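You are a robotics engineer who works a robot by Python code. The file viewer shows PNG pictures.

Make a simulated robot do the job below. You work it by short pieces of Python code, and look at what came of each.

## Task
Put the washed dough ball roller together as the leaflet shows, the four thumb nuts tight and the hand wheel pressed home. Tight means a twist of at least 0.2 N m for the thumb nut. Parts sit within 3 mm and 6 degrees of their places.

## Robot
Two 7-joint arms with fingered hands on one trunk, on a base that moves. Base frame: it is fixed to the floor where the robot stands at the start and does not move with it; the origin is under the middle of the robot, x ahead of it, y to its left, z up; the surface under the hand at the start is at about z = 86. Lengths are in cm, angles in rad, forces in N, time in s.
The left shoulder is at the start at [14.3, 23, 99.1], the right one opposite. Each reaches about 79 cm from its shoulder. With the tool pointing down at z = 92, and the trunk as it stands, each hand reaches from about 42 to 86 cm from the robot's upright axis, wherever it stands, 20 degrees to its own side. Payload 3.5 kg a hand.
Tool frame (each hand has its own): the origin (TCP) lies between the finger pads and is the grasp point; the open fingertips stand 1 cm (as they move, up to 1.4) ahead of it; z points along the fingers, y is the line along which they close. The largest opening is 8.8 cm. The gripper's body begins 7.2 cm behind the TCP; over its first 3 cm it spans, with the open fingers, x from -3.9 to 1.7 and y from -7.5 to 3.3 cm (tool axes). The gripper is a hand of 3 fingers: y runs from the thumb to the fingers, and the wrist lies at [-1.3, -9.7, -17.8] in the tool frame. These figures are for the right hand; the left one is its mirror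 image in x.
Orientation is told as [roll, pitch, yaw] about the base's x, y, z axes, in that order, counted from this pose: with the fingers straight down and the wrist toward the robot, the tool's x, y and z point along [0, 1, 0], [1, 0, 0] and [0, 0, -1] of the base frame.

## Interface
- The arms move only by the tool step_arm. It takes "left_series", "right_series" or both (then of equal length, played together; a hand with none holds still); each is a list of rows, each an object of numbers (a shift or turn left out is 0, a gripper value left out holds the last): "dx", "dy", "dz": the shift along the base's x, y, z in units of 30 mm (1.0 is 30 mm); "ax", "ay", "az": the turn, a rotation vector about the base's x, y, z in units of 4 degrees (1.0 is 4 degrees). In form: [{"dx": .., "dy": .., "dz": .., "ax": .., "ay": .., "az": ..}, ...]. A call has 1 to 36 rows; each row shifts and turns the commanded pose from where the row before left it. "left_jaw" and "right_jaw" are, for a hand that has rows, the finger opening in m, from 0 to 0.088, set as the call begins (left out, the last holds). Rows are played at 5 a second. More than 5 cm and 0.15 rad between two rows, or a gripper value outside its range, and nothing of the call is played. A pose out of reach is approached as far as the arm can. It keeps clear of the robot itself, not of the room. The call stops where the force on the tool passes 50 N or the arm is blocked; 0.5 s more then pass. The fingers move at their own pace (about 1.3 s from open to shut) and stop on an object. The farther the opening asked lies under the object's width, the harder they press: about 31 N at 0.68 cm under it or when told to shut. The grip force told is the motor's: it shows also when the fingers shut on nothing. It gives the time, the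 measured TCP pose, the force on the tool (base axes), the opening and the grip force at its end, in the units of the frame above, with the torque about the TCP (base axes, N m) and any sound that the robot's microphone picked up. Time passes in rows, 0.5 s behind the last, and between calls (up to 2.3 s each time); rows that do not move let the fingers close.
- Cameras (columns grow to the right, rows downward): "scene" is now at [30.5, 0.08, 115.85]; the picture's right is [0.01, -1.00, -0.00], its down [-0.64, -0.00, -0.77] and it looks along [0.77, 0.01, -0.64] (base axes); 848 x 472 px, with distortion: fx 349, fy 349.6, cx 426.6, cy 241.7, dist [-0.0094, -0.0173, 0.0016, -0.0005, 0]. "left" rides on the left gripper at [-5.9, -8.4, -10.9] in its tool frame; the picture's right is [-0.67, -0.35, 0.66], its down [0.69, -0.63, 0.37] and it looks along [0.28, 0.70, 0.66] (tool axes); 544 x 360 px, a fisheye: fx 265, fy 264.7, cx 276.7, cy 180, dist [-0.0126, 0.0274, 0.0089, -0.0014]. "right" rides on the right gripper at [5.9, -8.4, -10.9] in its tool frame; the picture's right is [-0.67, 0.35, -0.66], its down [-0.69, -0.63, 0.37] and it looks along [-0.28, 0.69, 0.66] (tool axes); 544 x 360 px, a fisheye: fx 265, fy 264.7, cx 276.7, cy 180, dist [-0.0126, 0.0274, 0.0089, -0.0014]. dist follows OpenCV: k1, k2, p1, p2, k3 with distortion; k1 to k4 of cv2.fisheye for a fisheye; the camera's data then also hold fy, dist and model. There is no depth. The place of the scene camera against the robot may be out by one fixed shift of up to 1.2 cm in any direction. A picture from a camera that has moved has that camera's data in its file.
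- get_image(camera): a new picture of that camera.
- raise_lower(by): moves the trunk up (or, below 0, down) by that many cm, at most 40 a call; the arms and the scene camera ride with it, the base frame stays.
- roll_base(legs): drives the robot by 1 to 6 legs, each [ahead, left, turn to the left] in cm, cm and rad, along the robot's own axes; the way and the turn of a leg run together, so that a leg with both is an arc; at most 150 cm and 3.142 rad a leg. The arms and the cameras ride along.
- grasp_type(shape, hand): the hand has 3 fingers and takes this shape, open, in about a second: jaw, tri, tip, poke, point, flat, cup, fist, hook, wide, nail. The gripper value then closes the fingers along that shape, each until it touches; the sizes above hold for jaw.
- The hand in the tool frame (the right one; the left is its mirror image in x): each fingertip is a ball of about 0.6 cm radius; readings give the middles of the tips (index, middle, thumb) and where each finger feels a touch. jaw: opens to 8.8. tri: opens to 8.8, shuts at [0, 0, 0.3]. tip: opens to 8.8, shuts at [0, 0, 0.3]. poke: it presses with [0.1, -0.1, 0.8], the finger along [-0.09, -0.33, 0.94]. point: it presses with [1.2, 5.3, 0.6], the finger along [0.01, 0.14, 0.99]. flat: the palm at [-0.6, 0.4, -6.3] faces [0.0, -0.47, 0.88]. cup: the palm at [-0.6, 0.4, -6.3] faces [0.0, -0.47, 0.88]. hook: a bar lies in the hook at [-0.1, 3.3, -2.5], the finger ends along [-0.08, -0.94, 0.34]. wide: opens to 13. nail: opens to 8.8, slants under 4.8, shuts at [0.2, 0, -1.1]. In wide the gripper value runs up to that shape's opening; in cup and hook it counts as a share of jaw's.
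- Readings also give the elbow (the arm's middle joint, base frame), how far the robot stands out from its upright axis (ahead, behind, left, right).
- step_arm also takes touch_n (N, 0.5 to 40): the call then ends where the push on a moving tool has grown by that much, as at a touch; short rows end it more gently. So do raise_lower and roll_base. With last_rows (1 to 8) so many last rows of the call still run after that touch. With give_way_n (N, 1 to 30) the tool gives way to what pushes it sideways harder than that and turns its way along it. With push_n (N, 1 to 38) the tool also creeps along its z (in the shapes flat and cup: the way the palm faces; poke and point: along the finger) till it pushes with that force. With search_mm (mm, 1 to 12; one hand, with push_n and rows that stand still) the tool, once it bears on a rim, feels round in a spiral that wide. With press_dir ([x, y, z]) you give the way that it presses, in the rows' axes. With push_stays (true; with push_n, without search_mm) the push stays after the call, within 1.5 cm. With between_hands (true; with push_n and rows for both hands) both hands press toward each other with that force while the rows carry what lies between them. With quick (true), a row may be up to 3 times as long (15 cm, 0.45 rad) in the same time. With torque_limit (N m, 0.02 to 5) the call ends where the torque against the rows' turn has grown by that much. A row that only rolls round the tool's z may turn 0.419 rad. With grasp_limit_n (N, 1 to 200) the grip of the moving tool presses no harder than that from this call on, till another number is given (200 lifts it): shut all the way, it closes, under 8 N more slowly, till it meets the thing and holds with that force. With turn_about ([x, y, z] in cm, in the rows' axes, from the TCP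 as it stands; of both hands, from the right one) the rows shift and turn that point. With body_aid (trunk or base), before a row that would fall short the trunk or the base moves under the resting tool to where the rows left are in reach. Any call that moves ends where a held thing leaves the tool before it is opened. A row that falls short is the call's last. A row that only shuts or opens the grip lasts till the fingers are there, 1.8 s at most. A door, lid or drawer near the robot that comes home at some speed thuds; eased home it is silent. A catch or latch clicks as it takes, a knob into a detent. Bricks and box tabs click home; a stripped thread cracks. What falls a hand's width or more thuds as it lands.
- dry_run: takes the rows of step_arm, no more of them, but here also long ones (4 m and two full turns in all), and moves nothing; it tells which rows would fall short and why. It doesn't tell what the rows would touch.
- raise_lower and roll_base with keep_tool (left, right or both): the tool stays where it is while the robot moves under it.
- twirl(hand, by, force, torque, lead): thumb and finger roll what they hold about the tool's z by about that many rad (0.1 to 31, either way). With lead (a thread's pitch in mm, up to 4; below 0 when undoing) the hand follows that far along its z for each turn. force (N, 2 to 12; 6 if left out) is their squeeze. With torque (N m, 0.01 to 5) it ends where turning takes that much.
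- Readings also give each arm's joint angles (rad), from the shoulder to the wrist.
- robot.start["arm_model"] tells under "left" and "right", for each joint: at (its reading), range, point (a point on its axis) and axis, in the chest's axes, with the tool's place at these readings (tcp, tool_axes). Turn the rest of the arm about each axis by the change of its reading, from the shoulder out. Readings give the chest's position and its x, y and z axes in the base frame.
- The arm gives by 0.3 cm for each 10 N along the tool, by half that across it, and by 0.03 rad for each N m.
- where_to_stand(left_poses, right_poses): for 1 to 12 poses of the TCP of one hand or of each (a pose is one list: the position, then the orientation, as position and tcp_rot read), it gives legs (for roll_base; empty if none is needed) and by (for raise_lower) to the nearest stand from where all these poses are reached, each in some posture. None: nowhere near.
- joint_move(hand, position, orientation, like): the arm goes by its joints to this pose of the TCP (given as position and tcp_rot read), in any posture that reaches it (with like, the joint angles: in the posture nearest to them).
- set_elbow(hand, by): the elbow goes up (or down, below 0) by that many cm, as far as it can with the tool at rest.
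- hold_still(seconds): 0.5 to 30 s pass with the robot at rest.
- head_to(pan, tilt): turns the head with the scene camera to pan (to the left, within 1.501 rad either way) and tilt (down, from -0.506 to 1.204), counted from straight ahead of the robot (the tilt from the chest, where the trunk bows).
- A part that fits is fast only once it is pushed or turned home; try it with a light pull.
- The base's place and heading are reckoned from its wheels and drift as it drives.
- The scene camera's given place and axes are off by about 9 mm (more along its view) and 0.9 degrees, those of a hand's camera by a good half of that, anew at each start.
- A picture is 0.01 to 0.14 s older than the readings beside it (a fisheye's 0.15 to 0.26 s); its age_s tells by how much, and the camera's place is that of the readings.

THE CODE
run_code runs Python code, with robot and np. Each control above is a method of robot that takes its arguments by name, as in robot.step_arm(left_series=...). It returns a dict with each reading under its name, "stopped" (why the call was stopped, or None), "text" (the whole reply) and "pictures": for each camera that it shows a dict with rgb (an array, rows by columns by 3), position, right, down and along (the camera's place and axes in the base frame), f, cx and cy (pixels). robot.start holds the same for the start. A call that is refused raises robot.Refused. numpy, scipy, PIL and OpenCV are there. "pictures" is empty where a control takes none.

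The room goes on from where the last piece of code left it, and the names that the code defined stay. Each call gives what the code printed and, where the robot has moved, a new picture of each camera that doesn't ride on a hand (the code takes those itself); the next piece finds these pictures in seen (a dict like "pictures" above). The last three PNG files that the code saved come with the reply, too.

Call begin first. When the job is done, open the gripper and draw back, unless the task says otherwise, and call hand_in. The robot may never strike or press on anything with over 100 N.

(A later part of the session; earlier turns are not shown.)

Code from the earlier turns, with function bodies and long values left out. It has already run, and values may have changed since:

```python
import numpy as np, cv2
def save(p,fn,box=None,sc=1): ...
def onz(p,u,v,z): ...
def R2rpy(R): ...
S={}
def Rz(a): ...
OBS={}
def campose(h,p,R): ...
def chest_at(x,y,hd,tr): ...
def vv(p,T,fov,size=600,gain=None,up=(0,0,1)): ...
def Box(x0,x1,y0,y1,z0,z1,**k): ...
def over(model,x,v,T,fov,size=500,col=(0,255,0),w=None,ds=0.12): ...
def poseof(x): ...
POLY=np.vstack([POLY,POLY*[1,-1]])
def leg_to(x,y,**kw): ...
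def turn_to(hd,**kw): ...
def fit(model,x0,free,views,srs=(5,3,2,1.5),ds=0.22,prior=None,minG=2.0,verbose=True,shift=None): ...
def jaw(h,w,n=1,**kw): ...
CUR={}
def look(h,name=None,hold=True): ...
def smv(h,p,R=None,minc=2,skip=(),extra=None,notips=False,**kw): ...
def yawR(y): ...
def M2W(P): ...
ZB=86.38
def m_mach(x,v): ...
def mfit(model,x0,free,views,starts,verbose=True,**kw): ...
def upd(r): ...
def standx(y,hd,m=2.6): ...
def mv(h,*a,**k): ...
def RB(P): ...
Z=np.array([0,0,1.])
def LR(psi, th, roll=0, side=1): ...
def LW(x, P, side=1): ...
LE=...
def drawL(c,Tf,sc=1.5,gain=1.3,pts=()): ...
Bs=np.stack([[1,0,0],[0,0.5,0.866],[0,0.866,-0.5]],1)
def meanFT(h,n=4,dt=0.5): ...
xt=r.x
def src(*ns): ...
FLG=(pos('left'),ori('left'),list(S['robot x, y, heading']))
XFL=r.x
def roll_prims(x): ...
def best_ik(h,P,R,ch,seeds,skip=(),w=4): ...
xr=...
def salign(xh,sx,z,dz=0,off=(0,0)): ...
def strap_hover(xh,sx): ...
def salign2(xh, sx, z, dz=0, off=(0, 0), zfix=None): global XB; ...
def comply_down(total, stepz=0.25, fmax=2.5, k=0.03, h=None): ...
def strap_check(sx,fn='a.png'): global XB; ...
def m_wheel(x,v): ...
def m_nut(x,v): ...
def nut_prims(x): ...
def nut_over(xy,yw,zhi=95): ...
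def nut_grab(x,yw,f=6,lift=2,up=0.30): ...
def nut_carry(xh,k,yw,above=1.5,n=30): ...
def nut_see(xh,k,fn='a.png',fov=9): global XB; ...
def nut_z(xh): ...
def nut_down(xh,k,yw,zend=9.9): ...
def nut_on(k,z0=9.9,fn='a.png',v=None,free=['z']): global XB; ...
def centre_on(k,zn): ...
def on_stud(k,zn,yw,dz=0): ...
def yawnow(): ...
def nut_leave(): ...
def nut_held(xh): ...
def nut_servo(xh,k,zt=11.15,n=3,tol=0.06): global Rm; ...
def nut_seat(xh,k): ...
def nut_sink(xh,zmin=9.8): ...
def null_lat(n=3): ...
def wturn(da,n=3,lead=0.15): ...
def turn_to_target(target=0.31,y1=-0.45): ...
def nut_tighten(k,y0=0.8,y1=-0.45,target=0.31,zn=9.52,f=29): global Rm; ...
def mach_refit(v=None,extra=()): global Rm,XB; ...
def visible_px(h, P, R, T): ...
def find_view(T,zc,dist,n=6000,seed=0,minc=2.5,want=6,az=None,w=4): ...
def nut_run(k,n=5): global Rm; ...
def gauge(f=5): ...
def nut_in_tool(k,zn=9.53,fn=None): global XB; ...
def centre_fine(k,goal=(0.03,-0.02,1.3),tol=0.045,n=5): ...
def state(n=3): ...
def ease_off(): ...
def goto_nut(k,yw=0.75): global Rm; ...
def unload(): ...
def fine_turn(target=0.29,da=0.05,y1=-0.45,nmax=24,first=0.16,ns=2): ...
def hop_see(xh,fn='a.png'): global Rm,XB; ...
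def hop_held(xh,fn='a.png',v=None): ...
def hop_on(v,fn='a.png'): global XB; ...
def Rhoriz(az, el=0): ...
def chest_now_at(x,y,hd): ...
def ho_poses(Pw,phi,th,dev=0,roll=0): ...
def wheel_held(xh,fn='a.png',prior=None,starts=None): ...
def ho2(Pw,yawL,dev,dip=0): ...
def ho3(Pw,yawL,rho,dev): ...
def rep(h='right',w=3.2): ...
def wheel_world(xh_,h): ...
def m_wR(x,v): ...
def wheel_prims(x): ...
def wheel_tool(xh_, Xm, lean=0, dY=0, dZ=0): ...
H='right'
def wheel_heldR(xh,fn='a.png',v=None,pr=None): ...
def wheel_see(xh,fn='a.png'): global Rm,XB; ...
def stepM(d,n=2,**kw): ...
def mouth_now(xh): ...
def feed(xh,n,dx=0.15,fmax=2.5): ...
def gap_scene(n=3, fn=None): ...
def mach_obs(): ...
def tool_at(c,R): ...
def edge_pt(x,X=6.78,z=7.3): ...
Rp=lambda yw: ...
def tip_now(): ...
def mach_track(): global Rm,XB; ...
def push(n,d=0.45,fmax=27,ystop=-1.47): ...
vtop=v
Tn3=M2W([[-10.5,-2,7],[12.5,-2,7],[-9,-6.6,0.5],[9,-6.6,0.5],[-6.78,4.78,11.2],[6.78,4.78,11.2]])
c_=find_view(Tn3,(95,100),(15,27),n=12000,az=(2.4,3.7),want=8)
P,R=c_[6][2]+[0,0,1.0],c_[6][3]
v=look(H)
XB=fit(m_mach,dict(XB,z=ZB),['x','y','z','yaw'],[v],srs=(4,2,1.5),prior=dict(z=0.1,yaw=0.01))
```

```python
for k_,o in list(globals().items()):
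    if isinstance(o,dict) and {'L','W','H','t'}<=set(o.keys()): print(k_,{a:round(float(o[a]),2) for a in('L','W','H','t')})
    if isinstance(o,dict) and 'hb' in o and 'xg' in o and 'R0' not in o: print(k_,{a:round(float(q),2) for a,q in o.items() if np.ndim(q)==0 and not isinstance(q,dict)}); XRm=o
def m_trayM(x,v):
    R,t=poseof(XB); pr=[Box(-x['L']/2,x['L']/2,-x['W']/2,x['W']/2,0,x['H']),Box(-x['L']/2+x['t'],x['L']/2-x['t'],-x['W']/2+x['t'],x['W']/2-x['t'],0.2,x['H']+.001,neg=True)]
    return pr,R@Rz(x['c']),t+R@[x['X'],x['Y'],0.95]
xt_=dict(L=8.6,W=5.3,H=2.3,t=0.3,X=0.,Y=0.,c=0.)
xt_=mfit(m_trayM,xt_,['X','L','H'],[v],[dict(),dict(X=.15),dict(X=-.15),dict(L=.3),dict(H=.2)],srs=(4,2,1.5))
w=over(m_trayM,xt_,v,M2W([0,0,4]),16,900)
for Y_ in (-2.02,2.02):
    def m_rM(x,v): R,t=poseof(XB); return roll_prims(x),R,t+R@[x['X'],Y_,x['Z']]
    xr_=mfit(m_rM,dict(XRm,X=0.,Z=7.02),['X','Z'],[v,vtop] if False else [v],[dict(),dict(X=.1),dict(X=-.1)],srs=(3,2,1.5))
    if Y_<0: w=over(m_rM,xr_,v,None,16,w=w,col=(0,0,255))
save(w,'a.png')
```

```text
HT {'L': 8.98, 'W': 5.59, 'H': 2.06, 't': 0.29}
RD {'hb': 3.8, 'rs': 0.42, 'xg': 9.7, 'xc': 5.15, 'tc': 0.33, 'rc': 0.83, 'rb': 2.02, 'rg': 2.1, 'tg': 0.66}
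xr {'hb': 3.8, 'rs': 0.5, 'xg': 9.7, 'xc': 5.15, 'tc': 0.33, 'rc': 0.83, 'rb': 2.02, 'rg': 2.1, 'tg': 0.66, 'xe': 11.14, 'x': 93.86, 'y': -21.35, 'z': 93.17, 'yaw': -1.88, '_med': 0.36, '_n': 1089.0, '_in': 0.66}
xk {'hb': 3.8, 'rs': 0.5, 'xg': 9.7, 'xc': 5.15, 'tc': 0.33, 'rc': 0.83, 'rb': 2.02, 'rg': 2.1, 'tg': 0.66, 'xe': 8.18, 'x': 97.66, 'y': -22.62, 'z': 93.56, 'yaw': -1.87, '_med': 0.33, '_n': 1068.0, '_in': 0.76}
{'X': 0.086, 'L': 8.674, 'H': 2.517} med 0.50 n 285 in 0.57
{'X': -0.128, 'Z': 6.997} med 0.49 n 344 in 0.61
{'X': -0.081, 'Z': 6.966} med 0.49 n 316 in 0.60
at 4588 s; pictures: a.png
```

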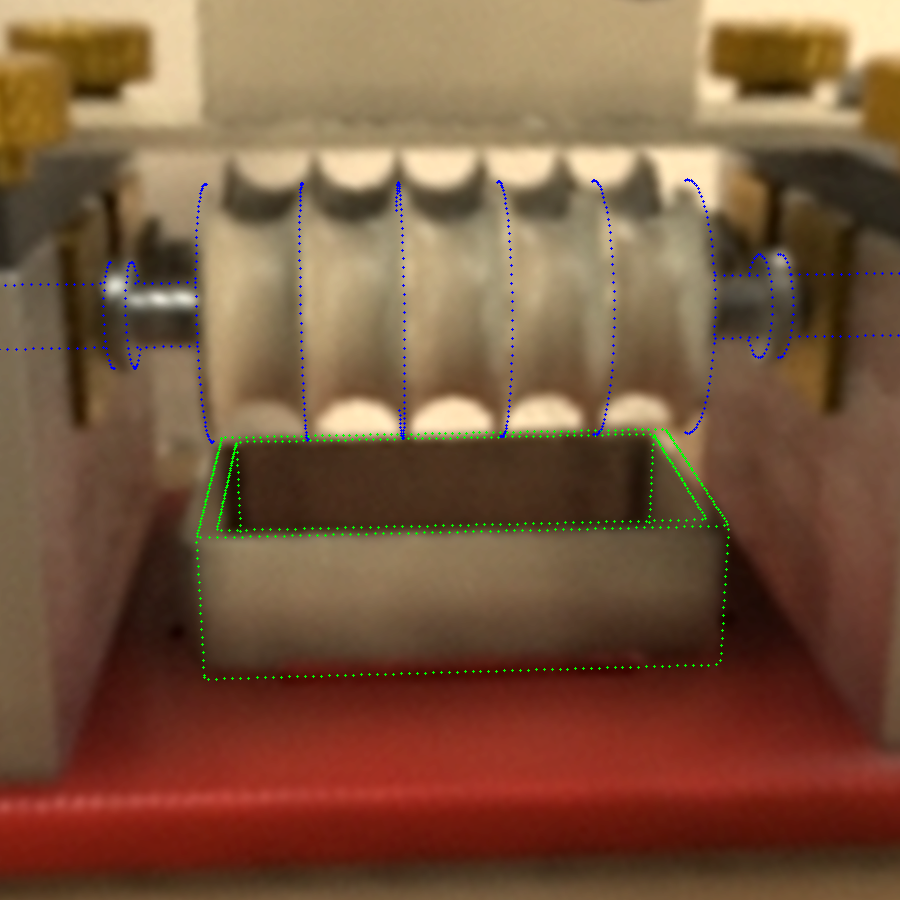

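```python
smv(H,[80,-18,107],yawR(0.6),sp=2,quiet=True,minc=1.5)
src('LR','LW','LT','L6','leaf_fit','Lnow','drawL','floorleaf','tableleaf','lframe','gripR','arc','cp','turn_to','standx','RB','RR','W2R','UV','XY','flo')
for k_ in ('XFL','FLG','LH','U','Vv','TY','TYc','DR'): print(k_,globals().get(k_))
```

```text
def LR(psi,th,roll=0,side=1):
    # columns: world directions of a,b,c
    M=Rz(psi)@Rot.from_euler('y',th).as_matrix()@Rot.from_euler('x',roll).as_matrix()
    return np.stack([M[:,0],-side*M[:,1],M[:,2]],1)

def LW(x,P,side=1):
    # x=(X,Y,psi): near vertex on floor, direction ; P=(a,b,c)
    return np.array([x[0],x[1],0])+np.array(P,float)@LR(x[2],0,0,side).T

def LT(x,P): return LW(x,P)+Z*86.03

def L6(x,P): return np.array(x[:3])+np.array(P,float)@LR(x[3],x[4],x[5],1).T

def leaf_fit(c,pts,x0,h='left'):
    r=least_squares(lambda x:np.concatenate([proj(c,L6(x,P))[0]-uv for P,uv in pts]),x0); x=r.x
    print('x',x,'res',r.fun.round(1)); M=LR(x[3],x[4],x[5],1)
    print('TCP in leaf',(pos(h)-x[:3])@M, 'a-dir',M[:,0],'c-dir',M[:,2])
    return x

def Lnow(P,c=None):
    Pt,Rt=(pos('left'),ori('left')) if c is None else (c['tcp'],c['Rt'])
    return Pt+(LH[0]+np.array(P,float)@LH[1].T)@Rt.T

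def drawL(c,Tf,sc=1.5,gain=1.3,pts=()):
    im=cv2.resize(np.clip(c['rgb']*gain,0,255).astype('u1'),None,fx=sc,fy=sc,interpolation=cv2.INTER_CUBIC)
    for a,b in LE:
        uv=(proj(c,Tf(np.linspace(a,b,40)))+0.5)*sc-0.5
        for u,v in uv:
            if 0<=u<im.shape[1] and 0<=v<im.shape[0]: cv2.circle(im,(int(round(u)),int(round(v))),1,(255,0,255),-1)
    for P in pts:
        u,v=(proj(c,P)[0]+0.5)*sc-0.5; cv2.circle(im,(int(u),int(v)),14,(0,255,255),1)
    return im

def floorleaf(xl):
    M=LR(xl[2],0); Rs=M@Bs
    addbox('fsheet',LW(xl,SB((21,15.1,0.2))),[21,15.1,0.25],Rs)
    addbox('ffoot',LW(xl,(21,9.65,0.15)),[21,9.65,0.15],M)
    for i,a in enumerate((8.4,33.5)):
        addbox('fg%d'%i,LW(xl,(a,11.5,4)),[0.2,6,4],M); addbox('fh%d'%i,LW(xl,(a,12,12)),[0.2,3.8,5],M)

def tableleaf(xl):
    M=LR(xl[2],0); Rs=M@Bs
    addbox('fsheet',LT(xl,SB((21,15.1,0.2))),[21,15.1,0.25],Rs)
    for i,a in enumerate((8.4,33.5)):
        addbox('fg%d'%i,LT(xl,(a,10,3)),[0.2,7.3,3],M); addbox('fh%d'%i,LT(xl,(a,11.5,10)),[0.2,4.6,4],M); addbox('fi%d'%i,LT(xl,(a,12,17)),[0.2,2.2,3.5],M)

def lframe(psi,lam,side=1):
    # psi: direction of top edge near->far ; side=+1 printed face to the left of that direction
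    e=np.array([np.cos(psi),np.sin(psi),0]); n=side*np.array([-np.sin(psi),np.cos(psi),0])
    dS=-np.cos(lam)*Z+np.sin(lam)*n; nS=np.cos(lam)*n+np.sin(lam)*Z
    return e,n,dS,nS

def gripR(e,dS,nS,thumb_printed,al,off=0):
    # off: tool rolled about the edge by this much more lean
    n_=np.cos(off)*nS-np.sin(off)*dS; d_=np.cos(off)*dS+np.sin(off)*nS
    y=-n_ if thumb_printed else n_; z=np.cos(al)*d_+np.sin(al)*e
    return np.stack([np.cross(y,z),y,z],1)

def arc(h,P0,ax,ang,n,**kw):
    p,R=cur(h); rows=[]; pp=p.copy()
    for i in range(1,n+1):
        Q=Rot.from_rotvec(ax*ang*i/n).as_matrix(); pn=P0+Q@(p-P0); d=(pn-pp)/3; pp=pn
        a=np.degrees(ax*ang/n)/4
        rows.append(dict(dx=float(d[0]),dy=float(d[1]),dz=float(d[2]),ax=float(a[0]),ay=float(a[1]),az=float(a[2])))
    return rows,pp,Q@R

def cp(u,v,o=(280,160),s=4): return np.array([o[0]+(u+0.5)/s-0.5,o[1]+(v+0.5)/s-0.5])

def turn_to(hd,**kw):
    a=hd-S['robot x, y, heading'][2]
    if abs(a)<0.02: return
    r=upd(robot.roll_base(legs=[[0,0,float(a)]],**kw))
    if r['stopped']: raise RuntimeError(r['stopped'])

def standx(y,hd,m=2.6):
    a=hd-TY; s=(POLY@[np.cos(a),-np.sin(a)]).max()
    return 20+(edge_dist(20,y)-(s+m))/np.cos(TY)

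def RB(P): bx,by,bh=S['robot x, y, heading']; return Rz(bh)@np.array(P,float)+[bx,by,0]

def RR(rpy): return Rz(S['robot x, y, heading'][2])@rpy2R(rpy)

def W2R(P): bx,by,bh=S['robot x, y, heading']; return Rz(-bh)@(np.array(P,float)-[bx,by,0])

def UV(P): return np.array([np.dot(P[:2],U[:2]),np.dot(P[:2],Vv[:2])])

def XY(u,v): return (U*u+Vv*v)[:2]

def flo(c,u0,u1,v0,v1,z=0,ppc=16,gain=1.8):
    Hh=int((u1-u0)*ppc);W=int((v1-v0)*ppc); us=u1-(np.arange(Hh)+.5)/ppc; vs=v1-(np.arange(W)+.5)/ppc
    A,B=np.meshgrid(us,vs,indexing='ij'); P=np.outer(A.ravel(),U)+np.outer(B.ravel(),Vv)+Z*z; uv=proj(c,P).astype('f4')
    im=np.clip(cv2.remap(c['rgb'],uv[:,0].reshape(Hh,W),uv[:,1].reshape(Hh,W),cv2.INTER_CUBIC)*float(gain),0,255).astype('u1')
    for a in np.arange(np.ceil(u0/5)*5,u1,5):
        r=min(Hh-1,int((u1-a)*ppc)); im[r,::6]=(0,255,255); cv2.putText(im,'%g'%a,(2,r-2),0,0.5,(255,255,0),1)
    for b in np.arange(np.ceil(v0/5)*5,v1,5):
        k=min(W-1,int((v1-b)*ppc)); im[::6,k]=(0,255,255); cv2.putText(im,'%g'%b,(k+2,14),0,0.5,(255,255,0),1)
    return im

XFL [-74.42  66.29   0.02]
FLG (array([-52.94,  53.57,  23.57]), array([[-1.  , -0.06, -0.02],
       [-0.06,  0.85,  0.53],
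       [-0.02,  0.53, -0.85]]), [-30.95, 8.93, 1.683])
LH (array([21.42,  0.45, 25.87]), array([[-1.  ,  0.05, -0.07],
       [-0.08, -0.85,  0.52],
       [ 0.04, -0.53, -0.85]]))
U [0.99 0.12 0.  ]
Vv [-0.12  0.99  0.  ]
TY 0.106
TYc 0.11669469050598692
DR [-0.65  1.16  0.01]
at 4591 s; pictures: scene
```

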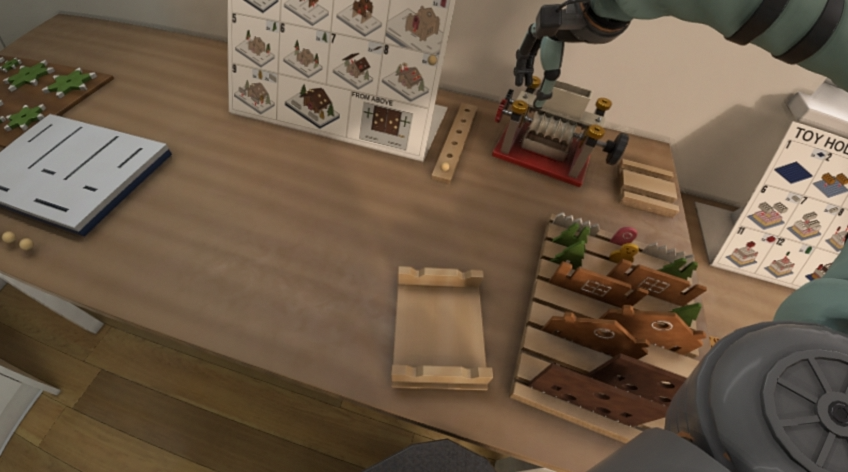

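```python
print(POLY.round(1).tolist()); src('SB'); print(LE if len(LE)<30 else len(LE)); print(Bs.round(2))
XH=(52.71,-7.87,1.6746)
def leaf_tool(xl,z0,a=20.8,depth=3.0,rock=0):
    # fingers on the printed side; tool z down along the sheet. rock = turned about the front bottom edge
    M=LR(xl[2],0); A,B=M[:,0],M[:,1]; lam=0.523-rock
    up=np.sin(lam)*B+np.cos(lam)*Z; n=-np.cos(lam)*B+np.sin(lam)*Z
    P=np.array([xl[0],xl[1],z0])+A*a+up*(30.2-depth)-n*0.2
    return P,np.c_[np.cross(n,-up),n,-up]
print(leaf_tool(XFL,0),FLG[:2])
seeds=[np.array(s_) for s_ in ([1.3,0.8,-1.2,1.8,1.6,-1.3,1.2],[0.8,0.7,-0.4,1.7,2.3,-1,-0.5],[0.3,0.5,-0.3,1.2,1.0,-1.0,1.2],[0.5,0.5,-1.0,1.0,1.8,-0.5,1.0],[1.0,0.6,-0.7,1.5,0,0.7,1.0])]
for st_ in [(-75,9,1.6),(-75,13,1.6),(-70,11,1.6),(-65,11,1.6),(-80,13,1.6),(-60,11,1.75)]:
    ch=chest_at(*st_,0); o=[]
    for rock,dz in ((0,0),(0.29,0),(0.29,12)):
        P,R=leaf_tool(XFL,dz,rock=rock); q,e,m,c=best_ik('right',P,R,ch,seeds,skip=('fsheet','fh0','fh1')); o.append((e,m,c[0],c[1]))
    print(st_,o,q.round(2))
for hd_ in (1.68,1.4,1.1):
  for y_ in (-35,-25,-15):
    for tr in (30,43):
        st_=(standx(y_,hd_,4),y_,hd_); ch=chest_at(*st_,tr); o=[]
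        for rock,dz in ((0,0),(0.29,0),(0.29,10)):
            P,R=leaf_tool(XH,86.03+dz,rock=rock); q,e,m,c=best_ik('right',P,R,ch,seeds[:3]); o.append((e,m,c[0],c[1]))
        print(np.round(st_,1),tr,o,q.round(2))
```

```text
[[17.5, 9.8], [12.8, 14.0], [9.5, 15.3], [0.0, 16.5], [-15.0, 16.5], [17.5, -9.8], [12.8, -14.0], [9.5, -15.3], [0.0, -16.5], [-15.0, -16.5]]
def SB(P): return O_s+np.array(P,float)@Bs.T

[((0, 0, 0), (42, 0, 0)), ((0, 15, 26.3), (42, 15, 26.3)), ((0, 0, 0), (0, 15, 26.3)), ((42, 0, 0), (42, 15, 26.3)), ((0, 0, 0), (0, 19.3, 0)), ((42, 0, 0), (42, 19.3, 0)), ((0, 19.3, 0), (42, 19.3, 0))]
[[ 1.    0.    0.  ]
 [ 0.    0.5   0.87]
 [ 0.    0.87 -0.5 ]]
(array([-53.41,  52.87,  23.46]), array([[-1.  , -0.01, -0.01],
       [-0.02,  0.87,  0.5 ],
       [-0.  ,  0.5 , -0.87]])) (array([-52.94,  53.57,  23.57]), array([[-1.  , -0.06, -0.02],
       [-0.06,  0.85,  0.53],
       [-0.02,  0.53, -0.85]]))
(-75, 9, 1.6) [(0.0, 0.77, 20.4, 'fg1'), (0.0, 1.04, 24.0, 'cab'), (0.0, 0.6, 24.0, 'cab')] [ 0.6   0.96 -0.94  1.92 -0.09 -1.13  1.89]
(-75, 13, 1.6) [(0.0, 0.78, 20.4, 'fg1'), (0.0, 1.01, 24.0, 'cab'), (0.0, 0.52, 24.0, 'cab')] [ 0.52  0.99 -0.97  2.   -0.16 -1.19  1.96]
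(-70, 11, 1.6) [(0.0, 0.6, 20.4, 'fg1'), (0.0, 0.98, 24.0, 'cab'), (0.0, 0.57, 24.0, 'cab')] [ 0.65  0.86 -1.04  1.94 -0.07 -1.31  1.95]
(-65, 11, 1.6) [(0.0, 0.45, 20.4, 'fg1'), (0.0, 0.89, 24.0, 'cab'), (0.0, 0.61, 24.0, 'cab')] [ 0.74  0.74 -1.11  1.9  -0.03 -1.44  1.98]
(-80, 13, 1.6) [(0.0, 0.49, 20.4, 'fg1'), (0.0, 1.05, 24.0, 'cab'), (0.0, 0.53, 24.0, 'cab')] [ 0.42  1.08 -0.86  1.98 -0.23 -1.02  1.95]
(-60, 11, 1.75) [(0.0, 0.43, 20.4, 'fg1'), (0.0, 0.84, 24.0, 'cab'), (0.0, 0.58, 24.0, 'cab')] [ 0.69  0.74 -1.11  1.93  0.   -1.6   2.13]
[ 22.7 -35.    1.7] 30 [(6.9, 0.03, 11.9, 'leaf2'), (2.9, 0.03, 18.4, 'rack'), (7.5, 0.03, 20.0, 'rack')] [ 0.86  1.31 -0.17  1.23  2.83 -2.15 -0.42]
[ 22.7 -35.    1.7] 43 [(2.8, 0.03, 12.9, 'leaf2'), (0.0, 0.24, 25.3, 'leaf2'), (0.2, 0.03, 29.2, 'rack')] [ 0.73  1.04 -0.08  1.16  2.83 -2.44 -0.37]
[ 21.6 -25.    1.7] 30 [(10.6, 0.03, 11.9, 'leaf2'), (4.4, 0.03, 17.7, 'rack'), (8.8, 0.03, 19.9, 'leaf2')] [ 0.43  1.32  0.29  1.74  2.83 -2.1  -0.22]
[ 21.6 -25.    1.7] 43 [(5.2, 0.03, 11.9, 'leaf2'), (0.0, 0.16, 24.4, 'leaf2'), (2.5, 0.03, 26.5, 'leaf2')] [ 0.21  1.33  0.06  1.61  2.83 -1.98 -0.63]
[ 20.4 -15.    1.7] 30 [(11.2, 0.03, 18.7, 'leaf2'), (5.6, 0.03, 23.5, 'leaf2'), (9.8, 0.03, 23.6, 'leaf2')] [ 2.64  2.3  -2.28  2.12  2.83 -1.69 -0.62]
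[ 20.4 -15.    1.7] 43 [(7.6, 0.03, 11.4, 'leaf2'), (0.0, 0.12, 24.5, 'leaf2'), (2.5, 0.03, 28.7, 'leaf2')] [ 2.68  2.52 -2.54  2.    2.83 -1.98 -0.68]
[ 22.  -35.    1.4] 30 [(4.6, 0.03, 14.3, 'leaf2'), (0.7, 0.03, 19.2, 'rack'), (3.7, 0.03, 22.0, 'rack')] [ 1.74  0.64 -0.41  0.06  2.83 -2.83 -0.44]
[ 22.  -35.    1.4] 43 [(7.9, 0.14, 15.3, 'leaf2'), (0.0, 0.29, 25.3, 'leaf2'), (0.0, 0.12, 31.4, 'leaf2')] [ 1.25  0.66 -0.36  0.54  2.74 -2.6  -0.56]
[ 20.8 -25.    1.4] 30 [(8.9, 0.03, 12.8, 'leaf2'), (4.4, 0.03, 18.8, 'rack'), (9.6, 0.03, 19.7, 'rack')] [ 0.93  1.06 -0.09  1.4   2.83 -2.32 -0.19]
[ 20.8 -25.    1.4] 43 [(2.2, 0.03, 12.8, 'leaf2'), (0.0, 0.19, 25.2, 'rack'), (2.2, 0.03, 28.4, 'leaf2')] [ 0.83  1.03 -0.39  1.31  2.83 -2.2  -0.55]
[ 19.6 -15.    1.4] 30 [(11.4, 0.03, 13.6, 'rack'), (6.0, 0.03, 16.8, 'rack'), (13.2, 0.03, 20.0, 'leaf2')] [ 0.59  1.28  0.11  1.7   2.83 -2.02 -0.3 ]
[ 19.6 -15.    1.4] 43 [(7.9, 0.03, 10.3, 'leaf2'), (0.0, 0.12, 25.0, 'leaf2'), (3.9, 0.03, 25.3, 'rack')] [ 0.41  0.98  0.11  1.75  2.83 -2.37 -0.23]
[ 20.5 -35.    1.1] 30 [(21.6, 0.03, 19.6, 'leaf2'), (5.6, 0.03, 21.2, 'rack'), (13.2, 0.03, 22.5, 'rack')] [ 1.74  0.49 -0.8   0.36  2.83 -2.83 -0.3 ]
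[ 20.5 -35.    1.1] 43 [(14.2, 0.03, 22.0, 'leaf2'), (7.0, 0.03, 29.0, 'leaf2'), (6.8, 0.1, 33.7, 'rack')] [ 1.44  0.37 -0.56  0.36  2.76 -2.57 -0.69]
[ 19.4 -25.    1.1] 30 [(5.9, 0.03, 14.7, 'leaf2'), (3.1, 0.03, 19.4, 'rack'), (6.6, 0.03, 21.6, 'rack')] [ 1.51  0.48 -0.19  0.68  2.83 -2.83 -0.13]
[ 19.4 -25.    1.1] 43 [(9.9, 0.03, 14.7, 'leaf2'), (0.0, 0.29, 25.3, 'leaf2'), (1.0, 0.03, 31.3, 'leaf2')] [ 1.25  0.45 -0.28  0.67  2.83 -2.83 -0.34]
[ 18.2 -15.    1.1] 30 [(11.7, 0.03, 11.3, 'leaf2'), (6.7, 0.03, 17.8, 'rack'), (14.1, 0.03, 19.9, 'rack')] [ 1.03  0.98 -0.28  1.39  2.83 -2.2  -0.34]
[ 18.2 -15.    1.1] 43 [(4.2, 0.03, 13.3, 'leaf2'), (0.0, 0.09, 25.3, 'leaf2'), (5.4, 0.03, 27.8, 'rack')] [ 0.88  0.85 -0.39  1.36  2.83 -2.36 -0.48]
at 4591 s; pictures: none, as the robot has not moved
```

```python
def leaf_tool(xl,z0,a=20.8,depth=3.0,rock=0):
    # thumb on the printed side; tool z down along the sheet. rock = turned about the front bottom edge
    M=LR(xl[2],0); A,B=M[:,0],M[:,1]; lam=0.523-rock
    up=np.sin(lam)*B+np.cos(lam)*Z; n=-np.cos(lam)*B+np.sin(lam)*Z
    P=np.array([xl[0],xl[1],z0])+A*a+up*(30.2-depth)-n*0.2
    return P,np.c_[np.cross(-n,-up),-n,-up]
P,R=leaf_tool(XH,86.03); print(P.round(1),R2rpy(R).round(2))
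Pg=leaf_tool(XFL,0)[0]
for hd_ in (3.3,3.14,2.9,2.7):
  for ah,rt in ((45,22),(52,22),(45,12),(52,10),(38,25)):
    c=Pg[:2]-Rz(hd_)[:2,:2]@[ah,-rt]; st_=(c[0],c[1],hd_); ch=chest_at(*st_,0); o=[]
    for rock,dz in ((0,0),(0.29,0),(0.29,12)):
        P,R=leaf_tool(XFL,dz,rock=rock); q,e,m,c=best_ik('right',P,R,ch,seeds[:4],skip=('fsheet','fh0','fh1')); o.append((e,m,c[0],c[1],q.round(1).tolist() if rock==0 else ''))
    print(np.round(st_,1),ah,rt,o)
for st_ in [(standx(30,0.11,4),30,0.11),(10,32,0.11),(standx(10,0.5,5),10,0.5)]:
    for tr in (30,43):
        ch=chest_at(*st_,tr); o=[]
        for rock,dz in ((0,0),(0.29,0),(0.29,10)):
            P,R=leaf_tool(XH,86.03+dz,rock=rock); q,e,m,c=best_ik('right',P,R,ch,seeds[:3]); o.append((e,m,c[0],c[1]))
        print(np.round(st_,1),tr,o,q.round(2))
```

```text
[ 64.2  14.2 109.5] [0.   0.52 0.1 ]
[-5.5 38.2  3.3] 45 22 [(0.0, 1.1, 13.8, 'cab', [1.0, 0.7, -1.3, 1.2, 1.1, -0.9, -0.3]), (0.0, 1.18, 5.9, 'cab', ''), (0.0, 0.7, 0.5, 'cab', '')]
[ 1.4 39.3  3.3] 52 22 [(0.0, 0.82, 18.4, 'cab', [1.1, 0.6, -1.2, 0.9, 1.4, -0.9, -0.6]), (0.0, 0.99, 9.8, 'cab', ''), (0.0, 0.95, 2.9, 'cab', '')]
[-7.1 48.1  3.3] 45 12 [(0.0, 0.88, 10.7, 'cab', [1.1, 0.5, -1.3, 1.1, 1.1, -1.0, -0.1]), (0.0, 1.12, -0.1, 'cab', ''), (0.0, 0.63, -5.5, 'cab', '')]
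[-0.5 51.2  3.3] 52 10 [(0.0, 0.62, 13.7, 'cab', [1.2, 0.3, -1.2, 0.7, 1.3, -0.9, -0.5]), (0.0, 1.08, 2.4, 'cab', ''), (0.0, 0.87, -4.0, 'cab', '')]
[-11.9  34.2   3.3] 38 25 [(0.0, 1.08, 12.6, 'cab', [0.9, 0.8, -1.3, 1.4, 0.9, -0.8, -0.1]), (0.0, 1.04, 6.0, 'cab', ''), (0.0, 0.56, 1.6, 'cab', '')]
[-8.4 30.8  3.1] 45 22 [(0.0, 1.1, 15.9, 'cab', [1.0, 0.7, -1.3, 1.2, 1.2, -0.9, -0.5]), (0.0, 1.11, 9.7, 'cab', ''), (0.0, 0.77, 4.0, 'cab', '')]
[-1.4 30.8  3.1] 52 22 [(0.0, 0.83, 19.4, 'fg0', [1.1, 0.6, -1.2, 0.9, 1.4, -0.9, -0.8]), (0.0, 0.87, 14.8, 'cab', ''), (0.0, 1.02, 7.4, 'cab', '')]
[-8.4 40.8  3.1] 45 12 [(0.0, 0.87, 12.6, 'cab', [1.1, 0.5, -1.4, 1.1, 1.1, -1.0, -0.3]), (0.0, 1.19, 3.1, 'cab', ''), (0.0, 0.7, -2.5, 'cab', '')]
[-1.4 42.8  3.1] 52 10 [(0.0, 0.61, 18.1, 'cab', [1.2, 0.3, -1.2, 0.6, 1.3, -0.9, -0.6]), (0.0, 0.97, 7.0, 'cab', ''), (0.0, 0.96, -0.1, 'cab', '')]
[-15.4  27.8   3.1] 38 25 [(0.0, 1.08, 14.1, 'cab', [0.9, 0.8, -1.3, 1.4, 1.0, -0.8, -0.3]), (0.0, 1.09, 8.6, 'cab', ''), (0.0, 0.61, 4.1, 'cab', '')]
[-15.   20.7   2.9] 45 22 [(0.0, 1.1, 19.4, 'fg0', [1.0, 0.7, -1.3, 1.2, 1.2, -0.9, -0.7]), (0.0, 1.06, 16.0, 'cab', ''), (0.0, 0.86, 10.2, 'cab', '')]
[-8.2 19.1  2.9] 52 22 [(0.0, 0.83, 19.4, 'fg0', [1.1, 0.5, -1.2, 0.9, 1.4, -0.9, -1.0]), (0.0, 0.67, 17.8, 'cab', ''), (0.0, 0.95, 14.8, 'cab', '')]
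[-12.6  30.5   2.9] 45 12 [(0.0, 0.87, 16.1, 'cab', [1.1, 0.5, -1.4, 1.1, 1.2, -1.0, -0.5]), (0.0, 1.13, 9.4, 'cab', ''), (0.0, 0.8, 3.4, 'cab', '')]
[-5.3 30.7  2.9] 52 10 [(0.0, 0.62, 19.4, 'fg0', [1.2, 0.3, -1.3, 0.7, 1.3, -1.0, -0.9]), (0.0, 0.78, 14.9, 'cab', ''), (0.0, 1.09, 7.1, 'cab', '')]
[-22.5  19.5   2.9] 38 25 [(0.0, 1.07, 17.1, 'cab', [0.9, 0.8, -1.4, 1.4, 1.0, -0.8, -0.5]), (0.0, 1.08, 13.6, 'cab', ''), (0.0, 0.68, 8.9, 'cab', '')]
[-22.1  13.7   2.7] 45 22 [(0.0, 1.09, 19.4, 'fg0', [1.0, 0.7, -1.3, 1.2, 1.2, -0.9, -0.9]), (0.0, 1.0, 17.8, 'cab', ''), (0.0, 0.94, 15.7, 'cab', '')]
[-15.8  10.8   2.7] 52 22 [(0.0, 0.85, 19.4, 'fg0', [1.1, 0.6, -1.2, 0.9, 1.4, -1.0, -1.2]), (0.0, 0.44, 17.8, 'cab', ''), (0.0, 0.91, 17.8, 'cab', '')]
[-17.9  22.8   2.7] 45 12 [(0.0, 0.87, 19.4, 'fg0', [1.1, 0.5, -1.4, 1.1, 1.2, -1.0, -0.7]), (0.0, 1.06, 15.1, 'cab', ''), (0.0, 0.88, 9.0, 'cab', '')]
[-10.7  21.6   2.7] 52 10 [(0.0, 0.63, 19.4, 'fg0', [1.2, 0.3, -1.3, 0.7, 1.4, -1.0, -1.0]), (0.0, 0.57, 17.8, 'cab', ''), (0.0, 1.05, 13.6, 'cab', '')]
[-29.7  14.    2.7] 38 25 [(0.0, 1.07, 19.4, 'fg0', [0.9, 0.8, -1.4, 1.4, 1.0, -0.9, -0.7]), (0.0, 1.08, 17.8, 'cab', ''), (0.0, 0.73, 13.5, 'cab', '')]
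[14.1 30.   0.1] 30 [(0.0, 0.65, 21.1, 'leaf2'), (0.0, 0.33, 24.6, 'rack'), (0.0, 0.47, 32.5, 'rack')] [ 1.52  1.28 -0.78  2.04  2.38 -2.21  1.89]
[14.1 30.   0.1] 43 [(0.0, 0.97, 21.1, 'leaf2'), (0.0, 0.4, 27.3, 'rack'), (0.0, 0.39, 34.0, 'rack')] [ 0.99  1.08 -0.63  2.13  1.95 -2.16  1.83]
[10.  32.   0.1] 30 [(0.0, 0.66, 21.1, 'leaf2'), (0.0, 0.49, 25.8, 'rollers'), (0.0, 0.61, 35.5, 'leaf2')] [ 1.75  1.37 -1.17  1.9   2.26 -1.88  1.55]
[10.  32.   0.1] 43 [(0.0, 0.94, 21.1, 'leaf2'), (0.0, 0.54, 28.3, 'table'), (0.0, 0.53, 35.5, 'leaf2')] [ 1.39  1.3  -1.2   1.98  1.86 -1.6   1.51]
[13.1 10.   0.5] 30 [(0.0, 0.64, 21.1, 'leaf2'), (0.0, 0.32, 27.2, 'rack'), (0.0, 0.46, 32.2, 'rollers')] [ 1.96  1.27 -1.3   2.06  2.39 -2.06  2.29]
[13.1 10.   0.5] 43 [(0.0, 0.91, 21.1, 'leaf2'), (0.0, 0.38, 26.4, 'rack'), (0.0, 0.37, 35.5, 'leaf2')] [ 1.26  1.07 -0.96  2.14  2.04 -2.22  2.43]
at 4591 s; pictures: none, as the robot has not moved
```

```python
H='right'; hd=S['robot x, y, heading'][2]
smv('right',RB([52,-24,112]),yawR(hd+0.2),sp=2.5,quiet=True,minc=3); rep('right')
smv('left',RB([45,24,110]),yawR(hd-0.2),sp=2.5,quiet=True,minc=3); rep('left')
leg_to(8,-22); leg_to(-2,5); turn_to(1.9); CUR.clear(); print(S['robot x, y, heading'],S['stands out'])
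upd(robot.head_to(pan=0.5,tilt=0.9)); c1=look('scene'); upd(robot.head_to(pan=1.45,tilt=0.8)); c2=look('scene')
save(c1,'a.png',sc=1.4); save(c2,'b.png',sc=1.4)
```

```text
[ 72.55  -6.   111.95] [ 1.69  1.45 -1.03  1.93  1.97 -1.58  1.2 ] [72.28, -42.79, 122.11] (12.4, 'rack', 'upper')
[ 31.48  20.06 109.87] [ 1.36  1.53 -0.65  2.21  2.01 -1.7   1.39] [-4.19, 18.34, 119.48] (24.0, 'table', 'tip')
[-2.25, 5.44, 1.891] [58.0, 25.3, 56.7, 54.4]
at 4607 s; pictures: scene, a.png, b.png
```

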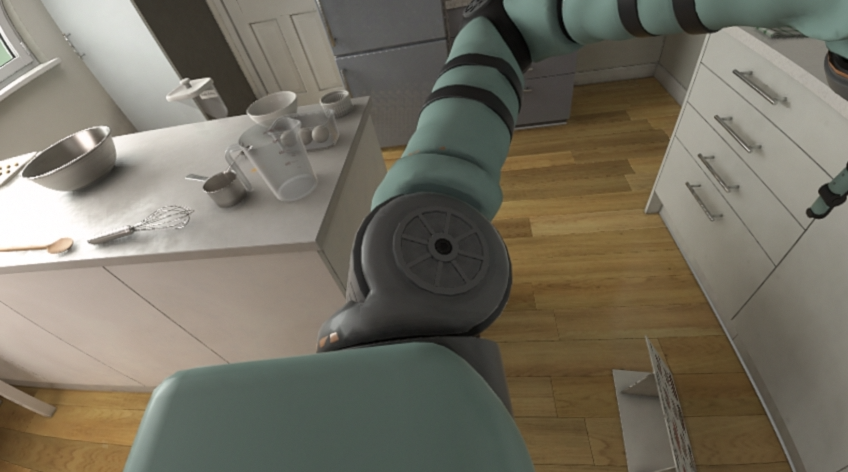

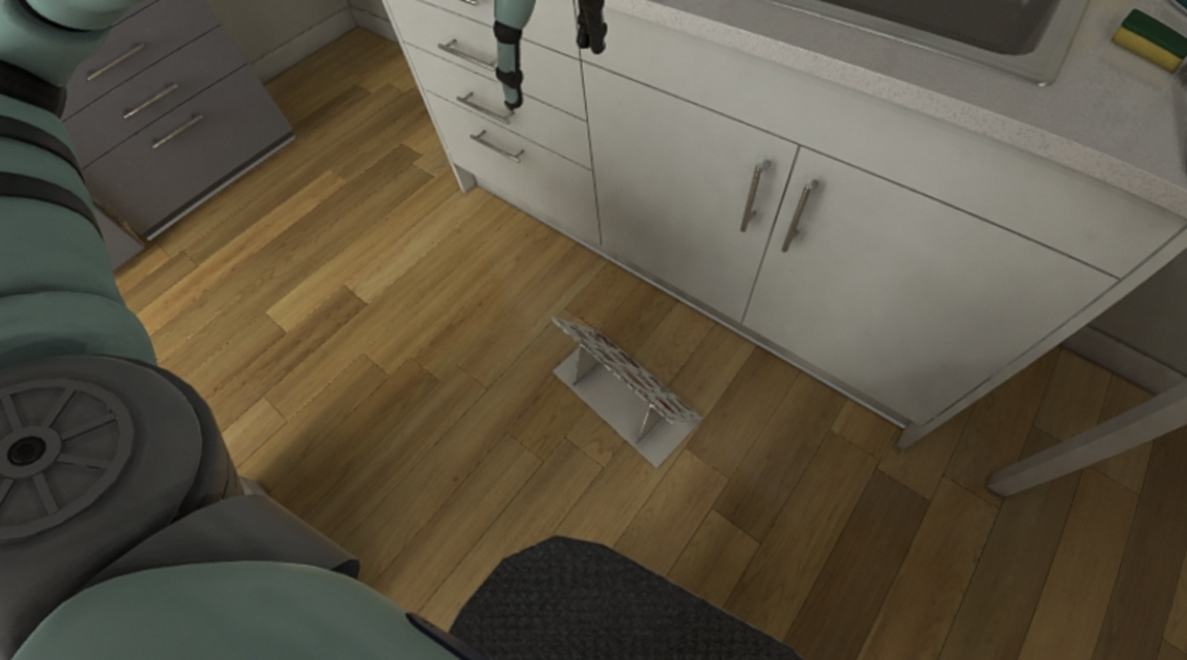

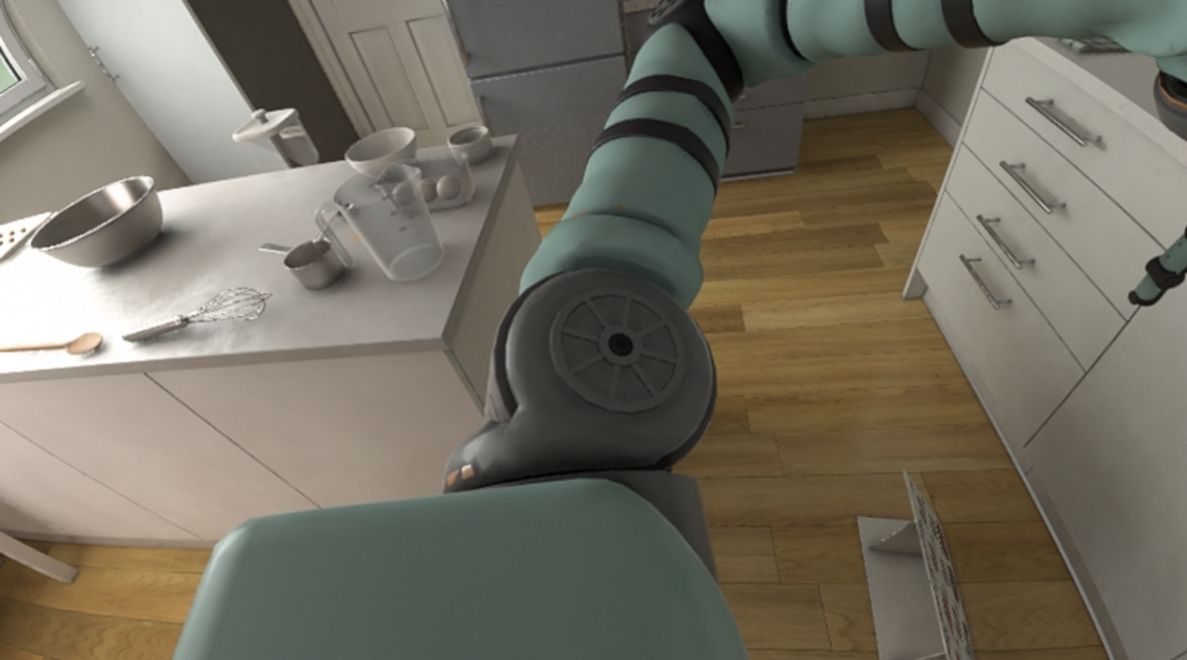

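```python
print(XFL,XH,S['robot x, y, heading'])
im=drawL(c1,lambda P:LW(XFL,P),sc=2)
save('a.png',im) if False else None
from PIL import Image
Image.fromarray(im).save('a.png')
Image.fromarray(cv2.resize(c2['rgb'],None,fx=2,fy=2,interpolation=cv2.INTER_CUBIC)).save('b.png')
print(c1['position'],c2['position'])
for k in ('cab','table','pole','apron'): print(k,OBS[k])
print(LE)
```

```text
[-74.42  66.29   0.02] (52.71, -7.87, 1.6746) [-2.25, 5.44, 1.891]
[-10.55  18.86 130.96] [-13.8   11.76 132.83]
cab (array([-54.28, 119.49,  45.  ]), array([62., 31., 45.]), array([[ 0.99, -0.12,  0.  ],
       [ 0.12,  0.99,  0.  ],
       [ 0.  ,  0.  ,  1.  ]]))
table (array([73.67, 29.34, 83.8 ]), array([36. , 80.5,  2. ]), array([[ 0.99, -0.12,  0.  ],
       [ 0.12,  0.99,  0.  ],
       [ 0.  ,  0.  ,  1.  ]]))
pole (array([38.  , 77.77, 96.35]), array([ 1.  ,  1.  , 10.35]), array([[ 1.  , -0.01,  0.  ],
       [ 0.01,  1.  ,  0.  ],
       [ 0.  ,  0.  ,  1.  ]]))
apron (array([70.08, 28.35, 81.  ]), array([30. , 80. ,  2.3]), array([[ 0.99, -0.12,  0.  ],
       [ 0.12,  0.99,  0.  ],
       [ 0.  ,  0.  ,  1.  ]]))
[((0, 0, 0), (42, 0, 0)), ((0, 15, 26.3), (42, 15, 26.3)), ((0, 0, 0), (0, 15, 26.3)), ((42, 0, 0), (42, 15, 26.3)), ((0, 0, 0), (0, 19.3, 0)), ((42, 0, 0), (42, 19.3, 0)), ((0, 19.3, 0), (42, 19.3, 0))]
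at 4607 s; pictures: a.png, b.png
```

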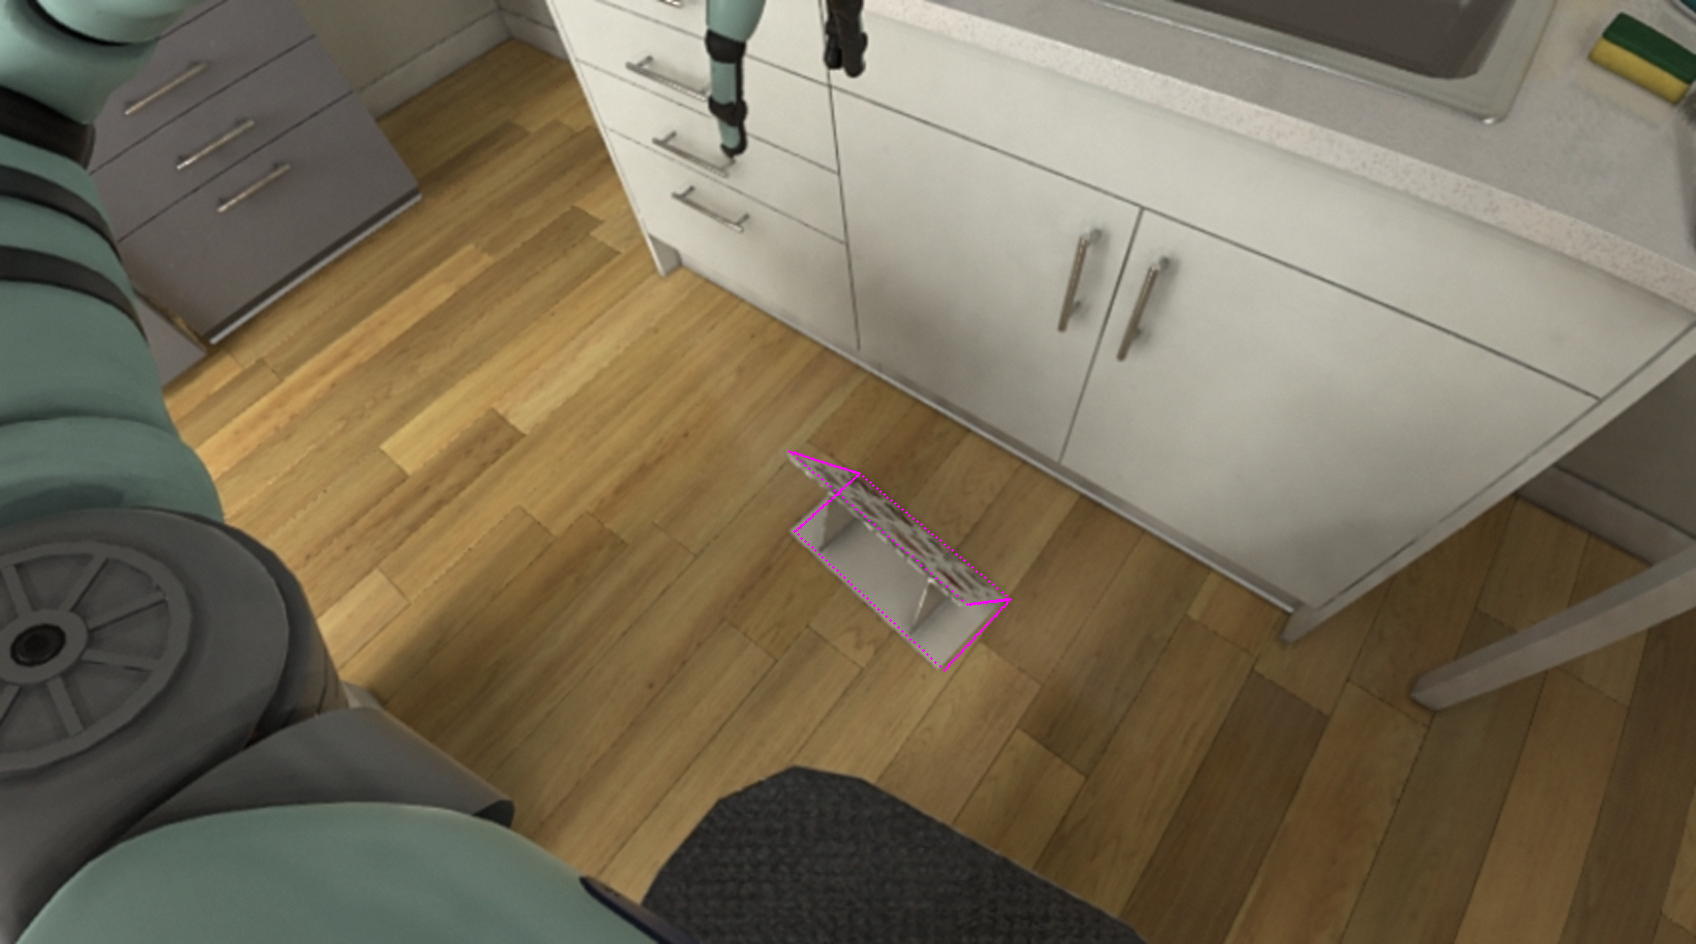

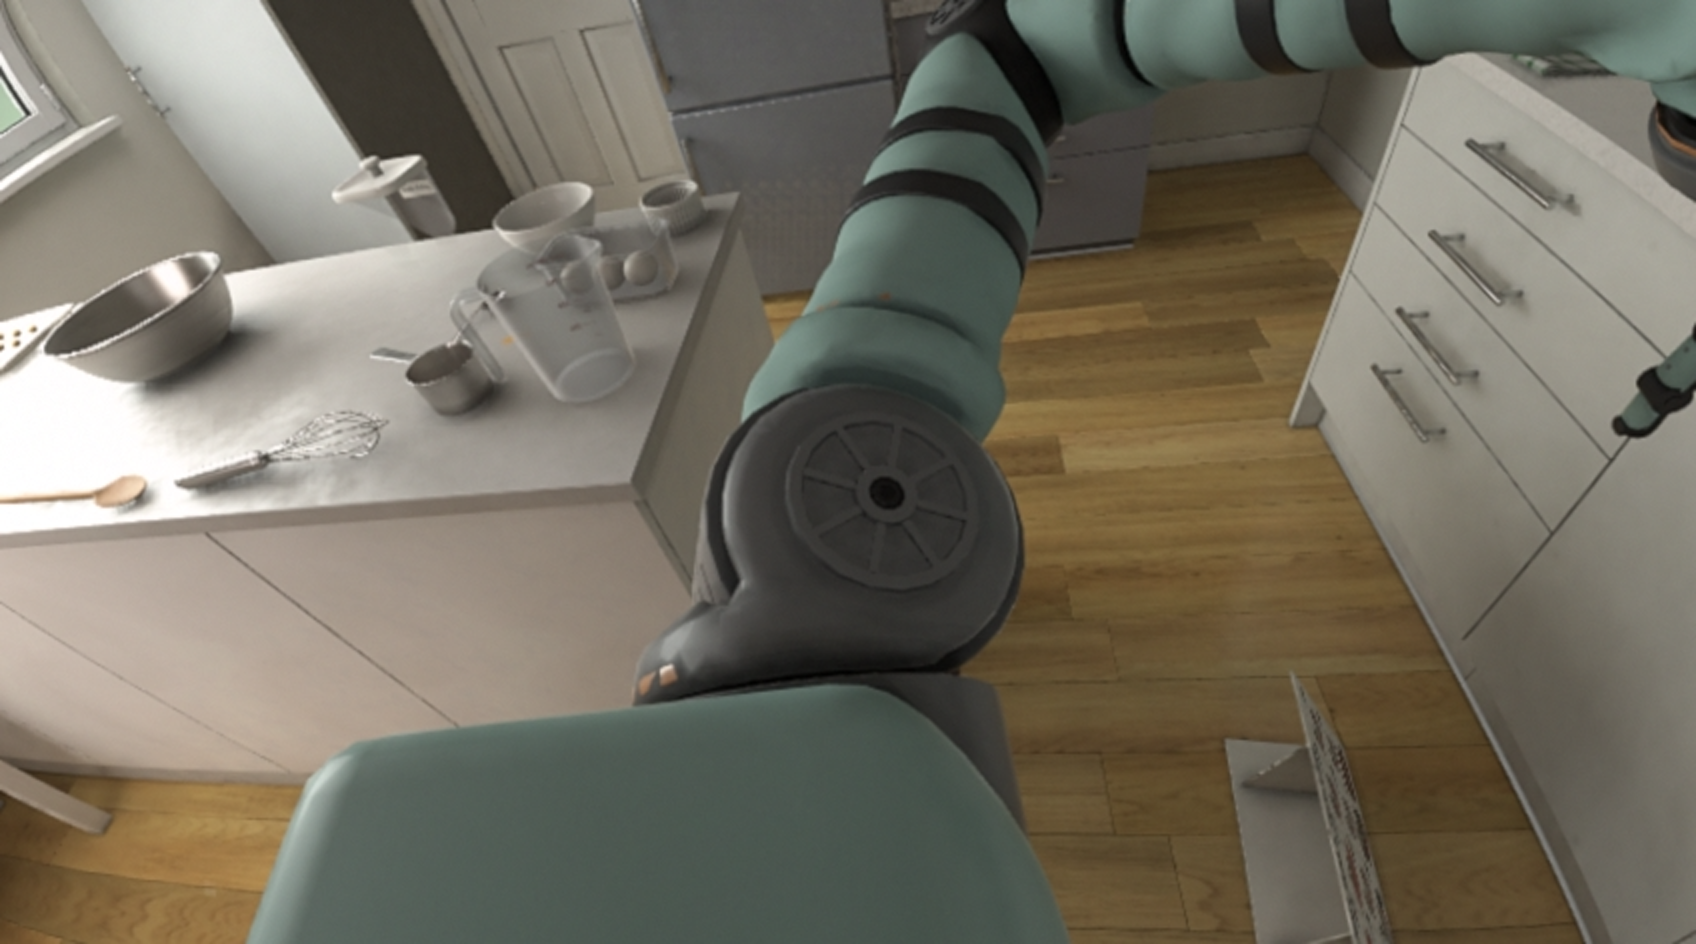

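```python
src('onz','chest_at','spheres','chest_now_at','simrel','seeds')
for z in (86,90,93):
    print(z,[onz(c2,np.array(uv)/2,z).round(1) for uv in [(630,487),(742,193),(0,535),(595,375),(455,390),(675,220)]])
print('floor',[onz(c2,np.array(uv)/2,0).round(1) for uv in [(300,783),(130,778),(765,295),(1292,427)]])
print(S['left_elbow'],S['right_elbow'],{k:v for k,v in S.items() if 'chest' in k or 'stands' in k or 'out' in k})
```

```text
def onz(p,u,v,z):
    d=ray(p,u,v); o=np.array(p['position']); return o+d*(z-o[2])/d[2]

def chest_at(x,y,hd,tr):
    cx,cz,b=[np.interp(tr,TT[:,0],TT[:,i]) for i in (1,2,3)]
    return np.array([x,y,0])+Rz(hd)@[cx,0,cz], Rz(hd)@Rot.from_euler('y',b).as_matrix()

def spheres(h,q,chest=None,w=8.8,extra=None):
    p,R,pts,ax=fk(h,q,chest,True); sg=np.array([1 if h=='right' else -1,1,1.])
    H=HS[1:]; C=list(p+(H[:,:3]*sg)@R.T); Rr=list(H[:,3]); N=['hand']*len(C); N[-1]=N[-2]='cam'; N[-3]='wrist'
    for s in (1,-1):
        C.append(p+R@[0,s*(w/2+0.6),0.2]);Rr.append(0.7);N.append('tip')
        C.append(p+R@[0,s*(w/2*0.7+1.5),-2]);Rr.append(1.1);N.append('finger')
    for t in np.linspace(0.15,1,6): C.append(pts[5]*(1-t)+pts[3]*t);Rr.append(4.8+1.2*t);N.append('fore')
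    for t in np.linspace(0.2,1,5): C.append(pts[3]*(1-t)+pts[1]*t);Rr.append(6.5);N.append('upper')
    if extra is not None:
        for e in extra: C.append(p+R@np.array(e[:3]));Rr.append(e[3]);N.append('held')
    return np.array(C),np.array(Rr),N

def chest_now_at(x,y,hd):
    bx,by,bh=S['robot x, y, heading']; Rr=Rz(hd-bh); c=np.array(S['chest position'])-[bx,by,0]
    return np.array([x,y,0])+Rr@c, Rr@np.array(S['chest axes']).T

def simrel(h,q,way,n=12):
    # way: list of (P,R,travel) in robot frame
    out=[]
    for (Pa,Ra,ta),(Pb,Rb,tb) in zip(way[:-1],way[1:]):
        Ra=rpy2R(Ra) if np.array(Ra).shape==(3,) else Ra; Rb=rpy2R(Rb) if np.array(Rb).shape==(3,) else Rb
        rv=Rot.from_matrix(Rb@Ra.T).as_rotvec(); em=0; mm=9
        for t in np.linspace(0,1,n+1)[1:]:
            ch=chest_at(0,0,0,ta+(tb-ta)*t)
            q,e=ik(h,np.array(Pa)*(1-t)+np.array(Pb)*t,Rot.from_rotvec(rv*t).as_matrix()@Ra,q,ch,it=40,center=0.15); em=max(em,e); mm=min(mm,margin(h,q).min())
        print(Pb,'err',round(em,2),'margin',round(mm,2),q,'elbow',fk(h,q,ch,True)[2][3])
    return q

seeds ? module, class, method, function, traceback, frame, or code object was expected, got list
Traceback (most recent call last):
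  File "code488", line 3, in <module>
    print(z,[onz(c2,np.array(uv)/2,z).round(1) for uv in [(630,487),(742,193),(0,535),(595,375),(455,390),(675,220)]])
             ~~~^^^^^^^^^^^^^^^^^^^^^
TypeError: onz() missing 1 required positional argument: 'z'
at 4607 s; pictures: none, as the robot has not moved
```

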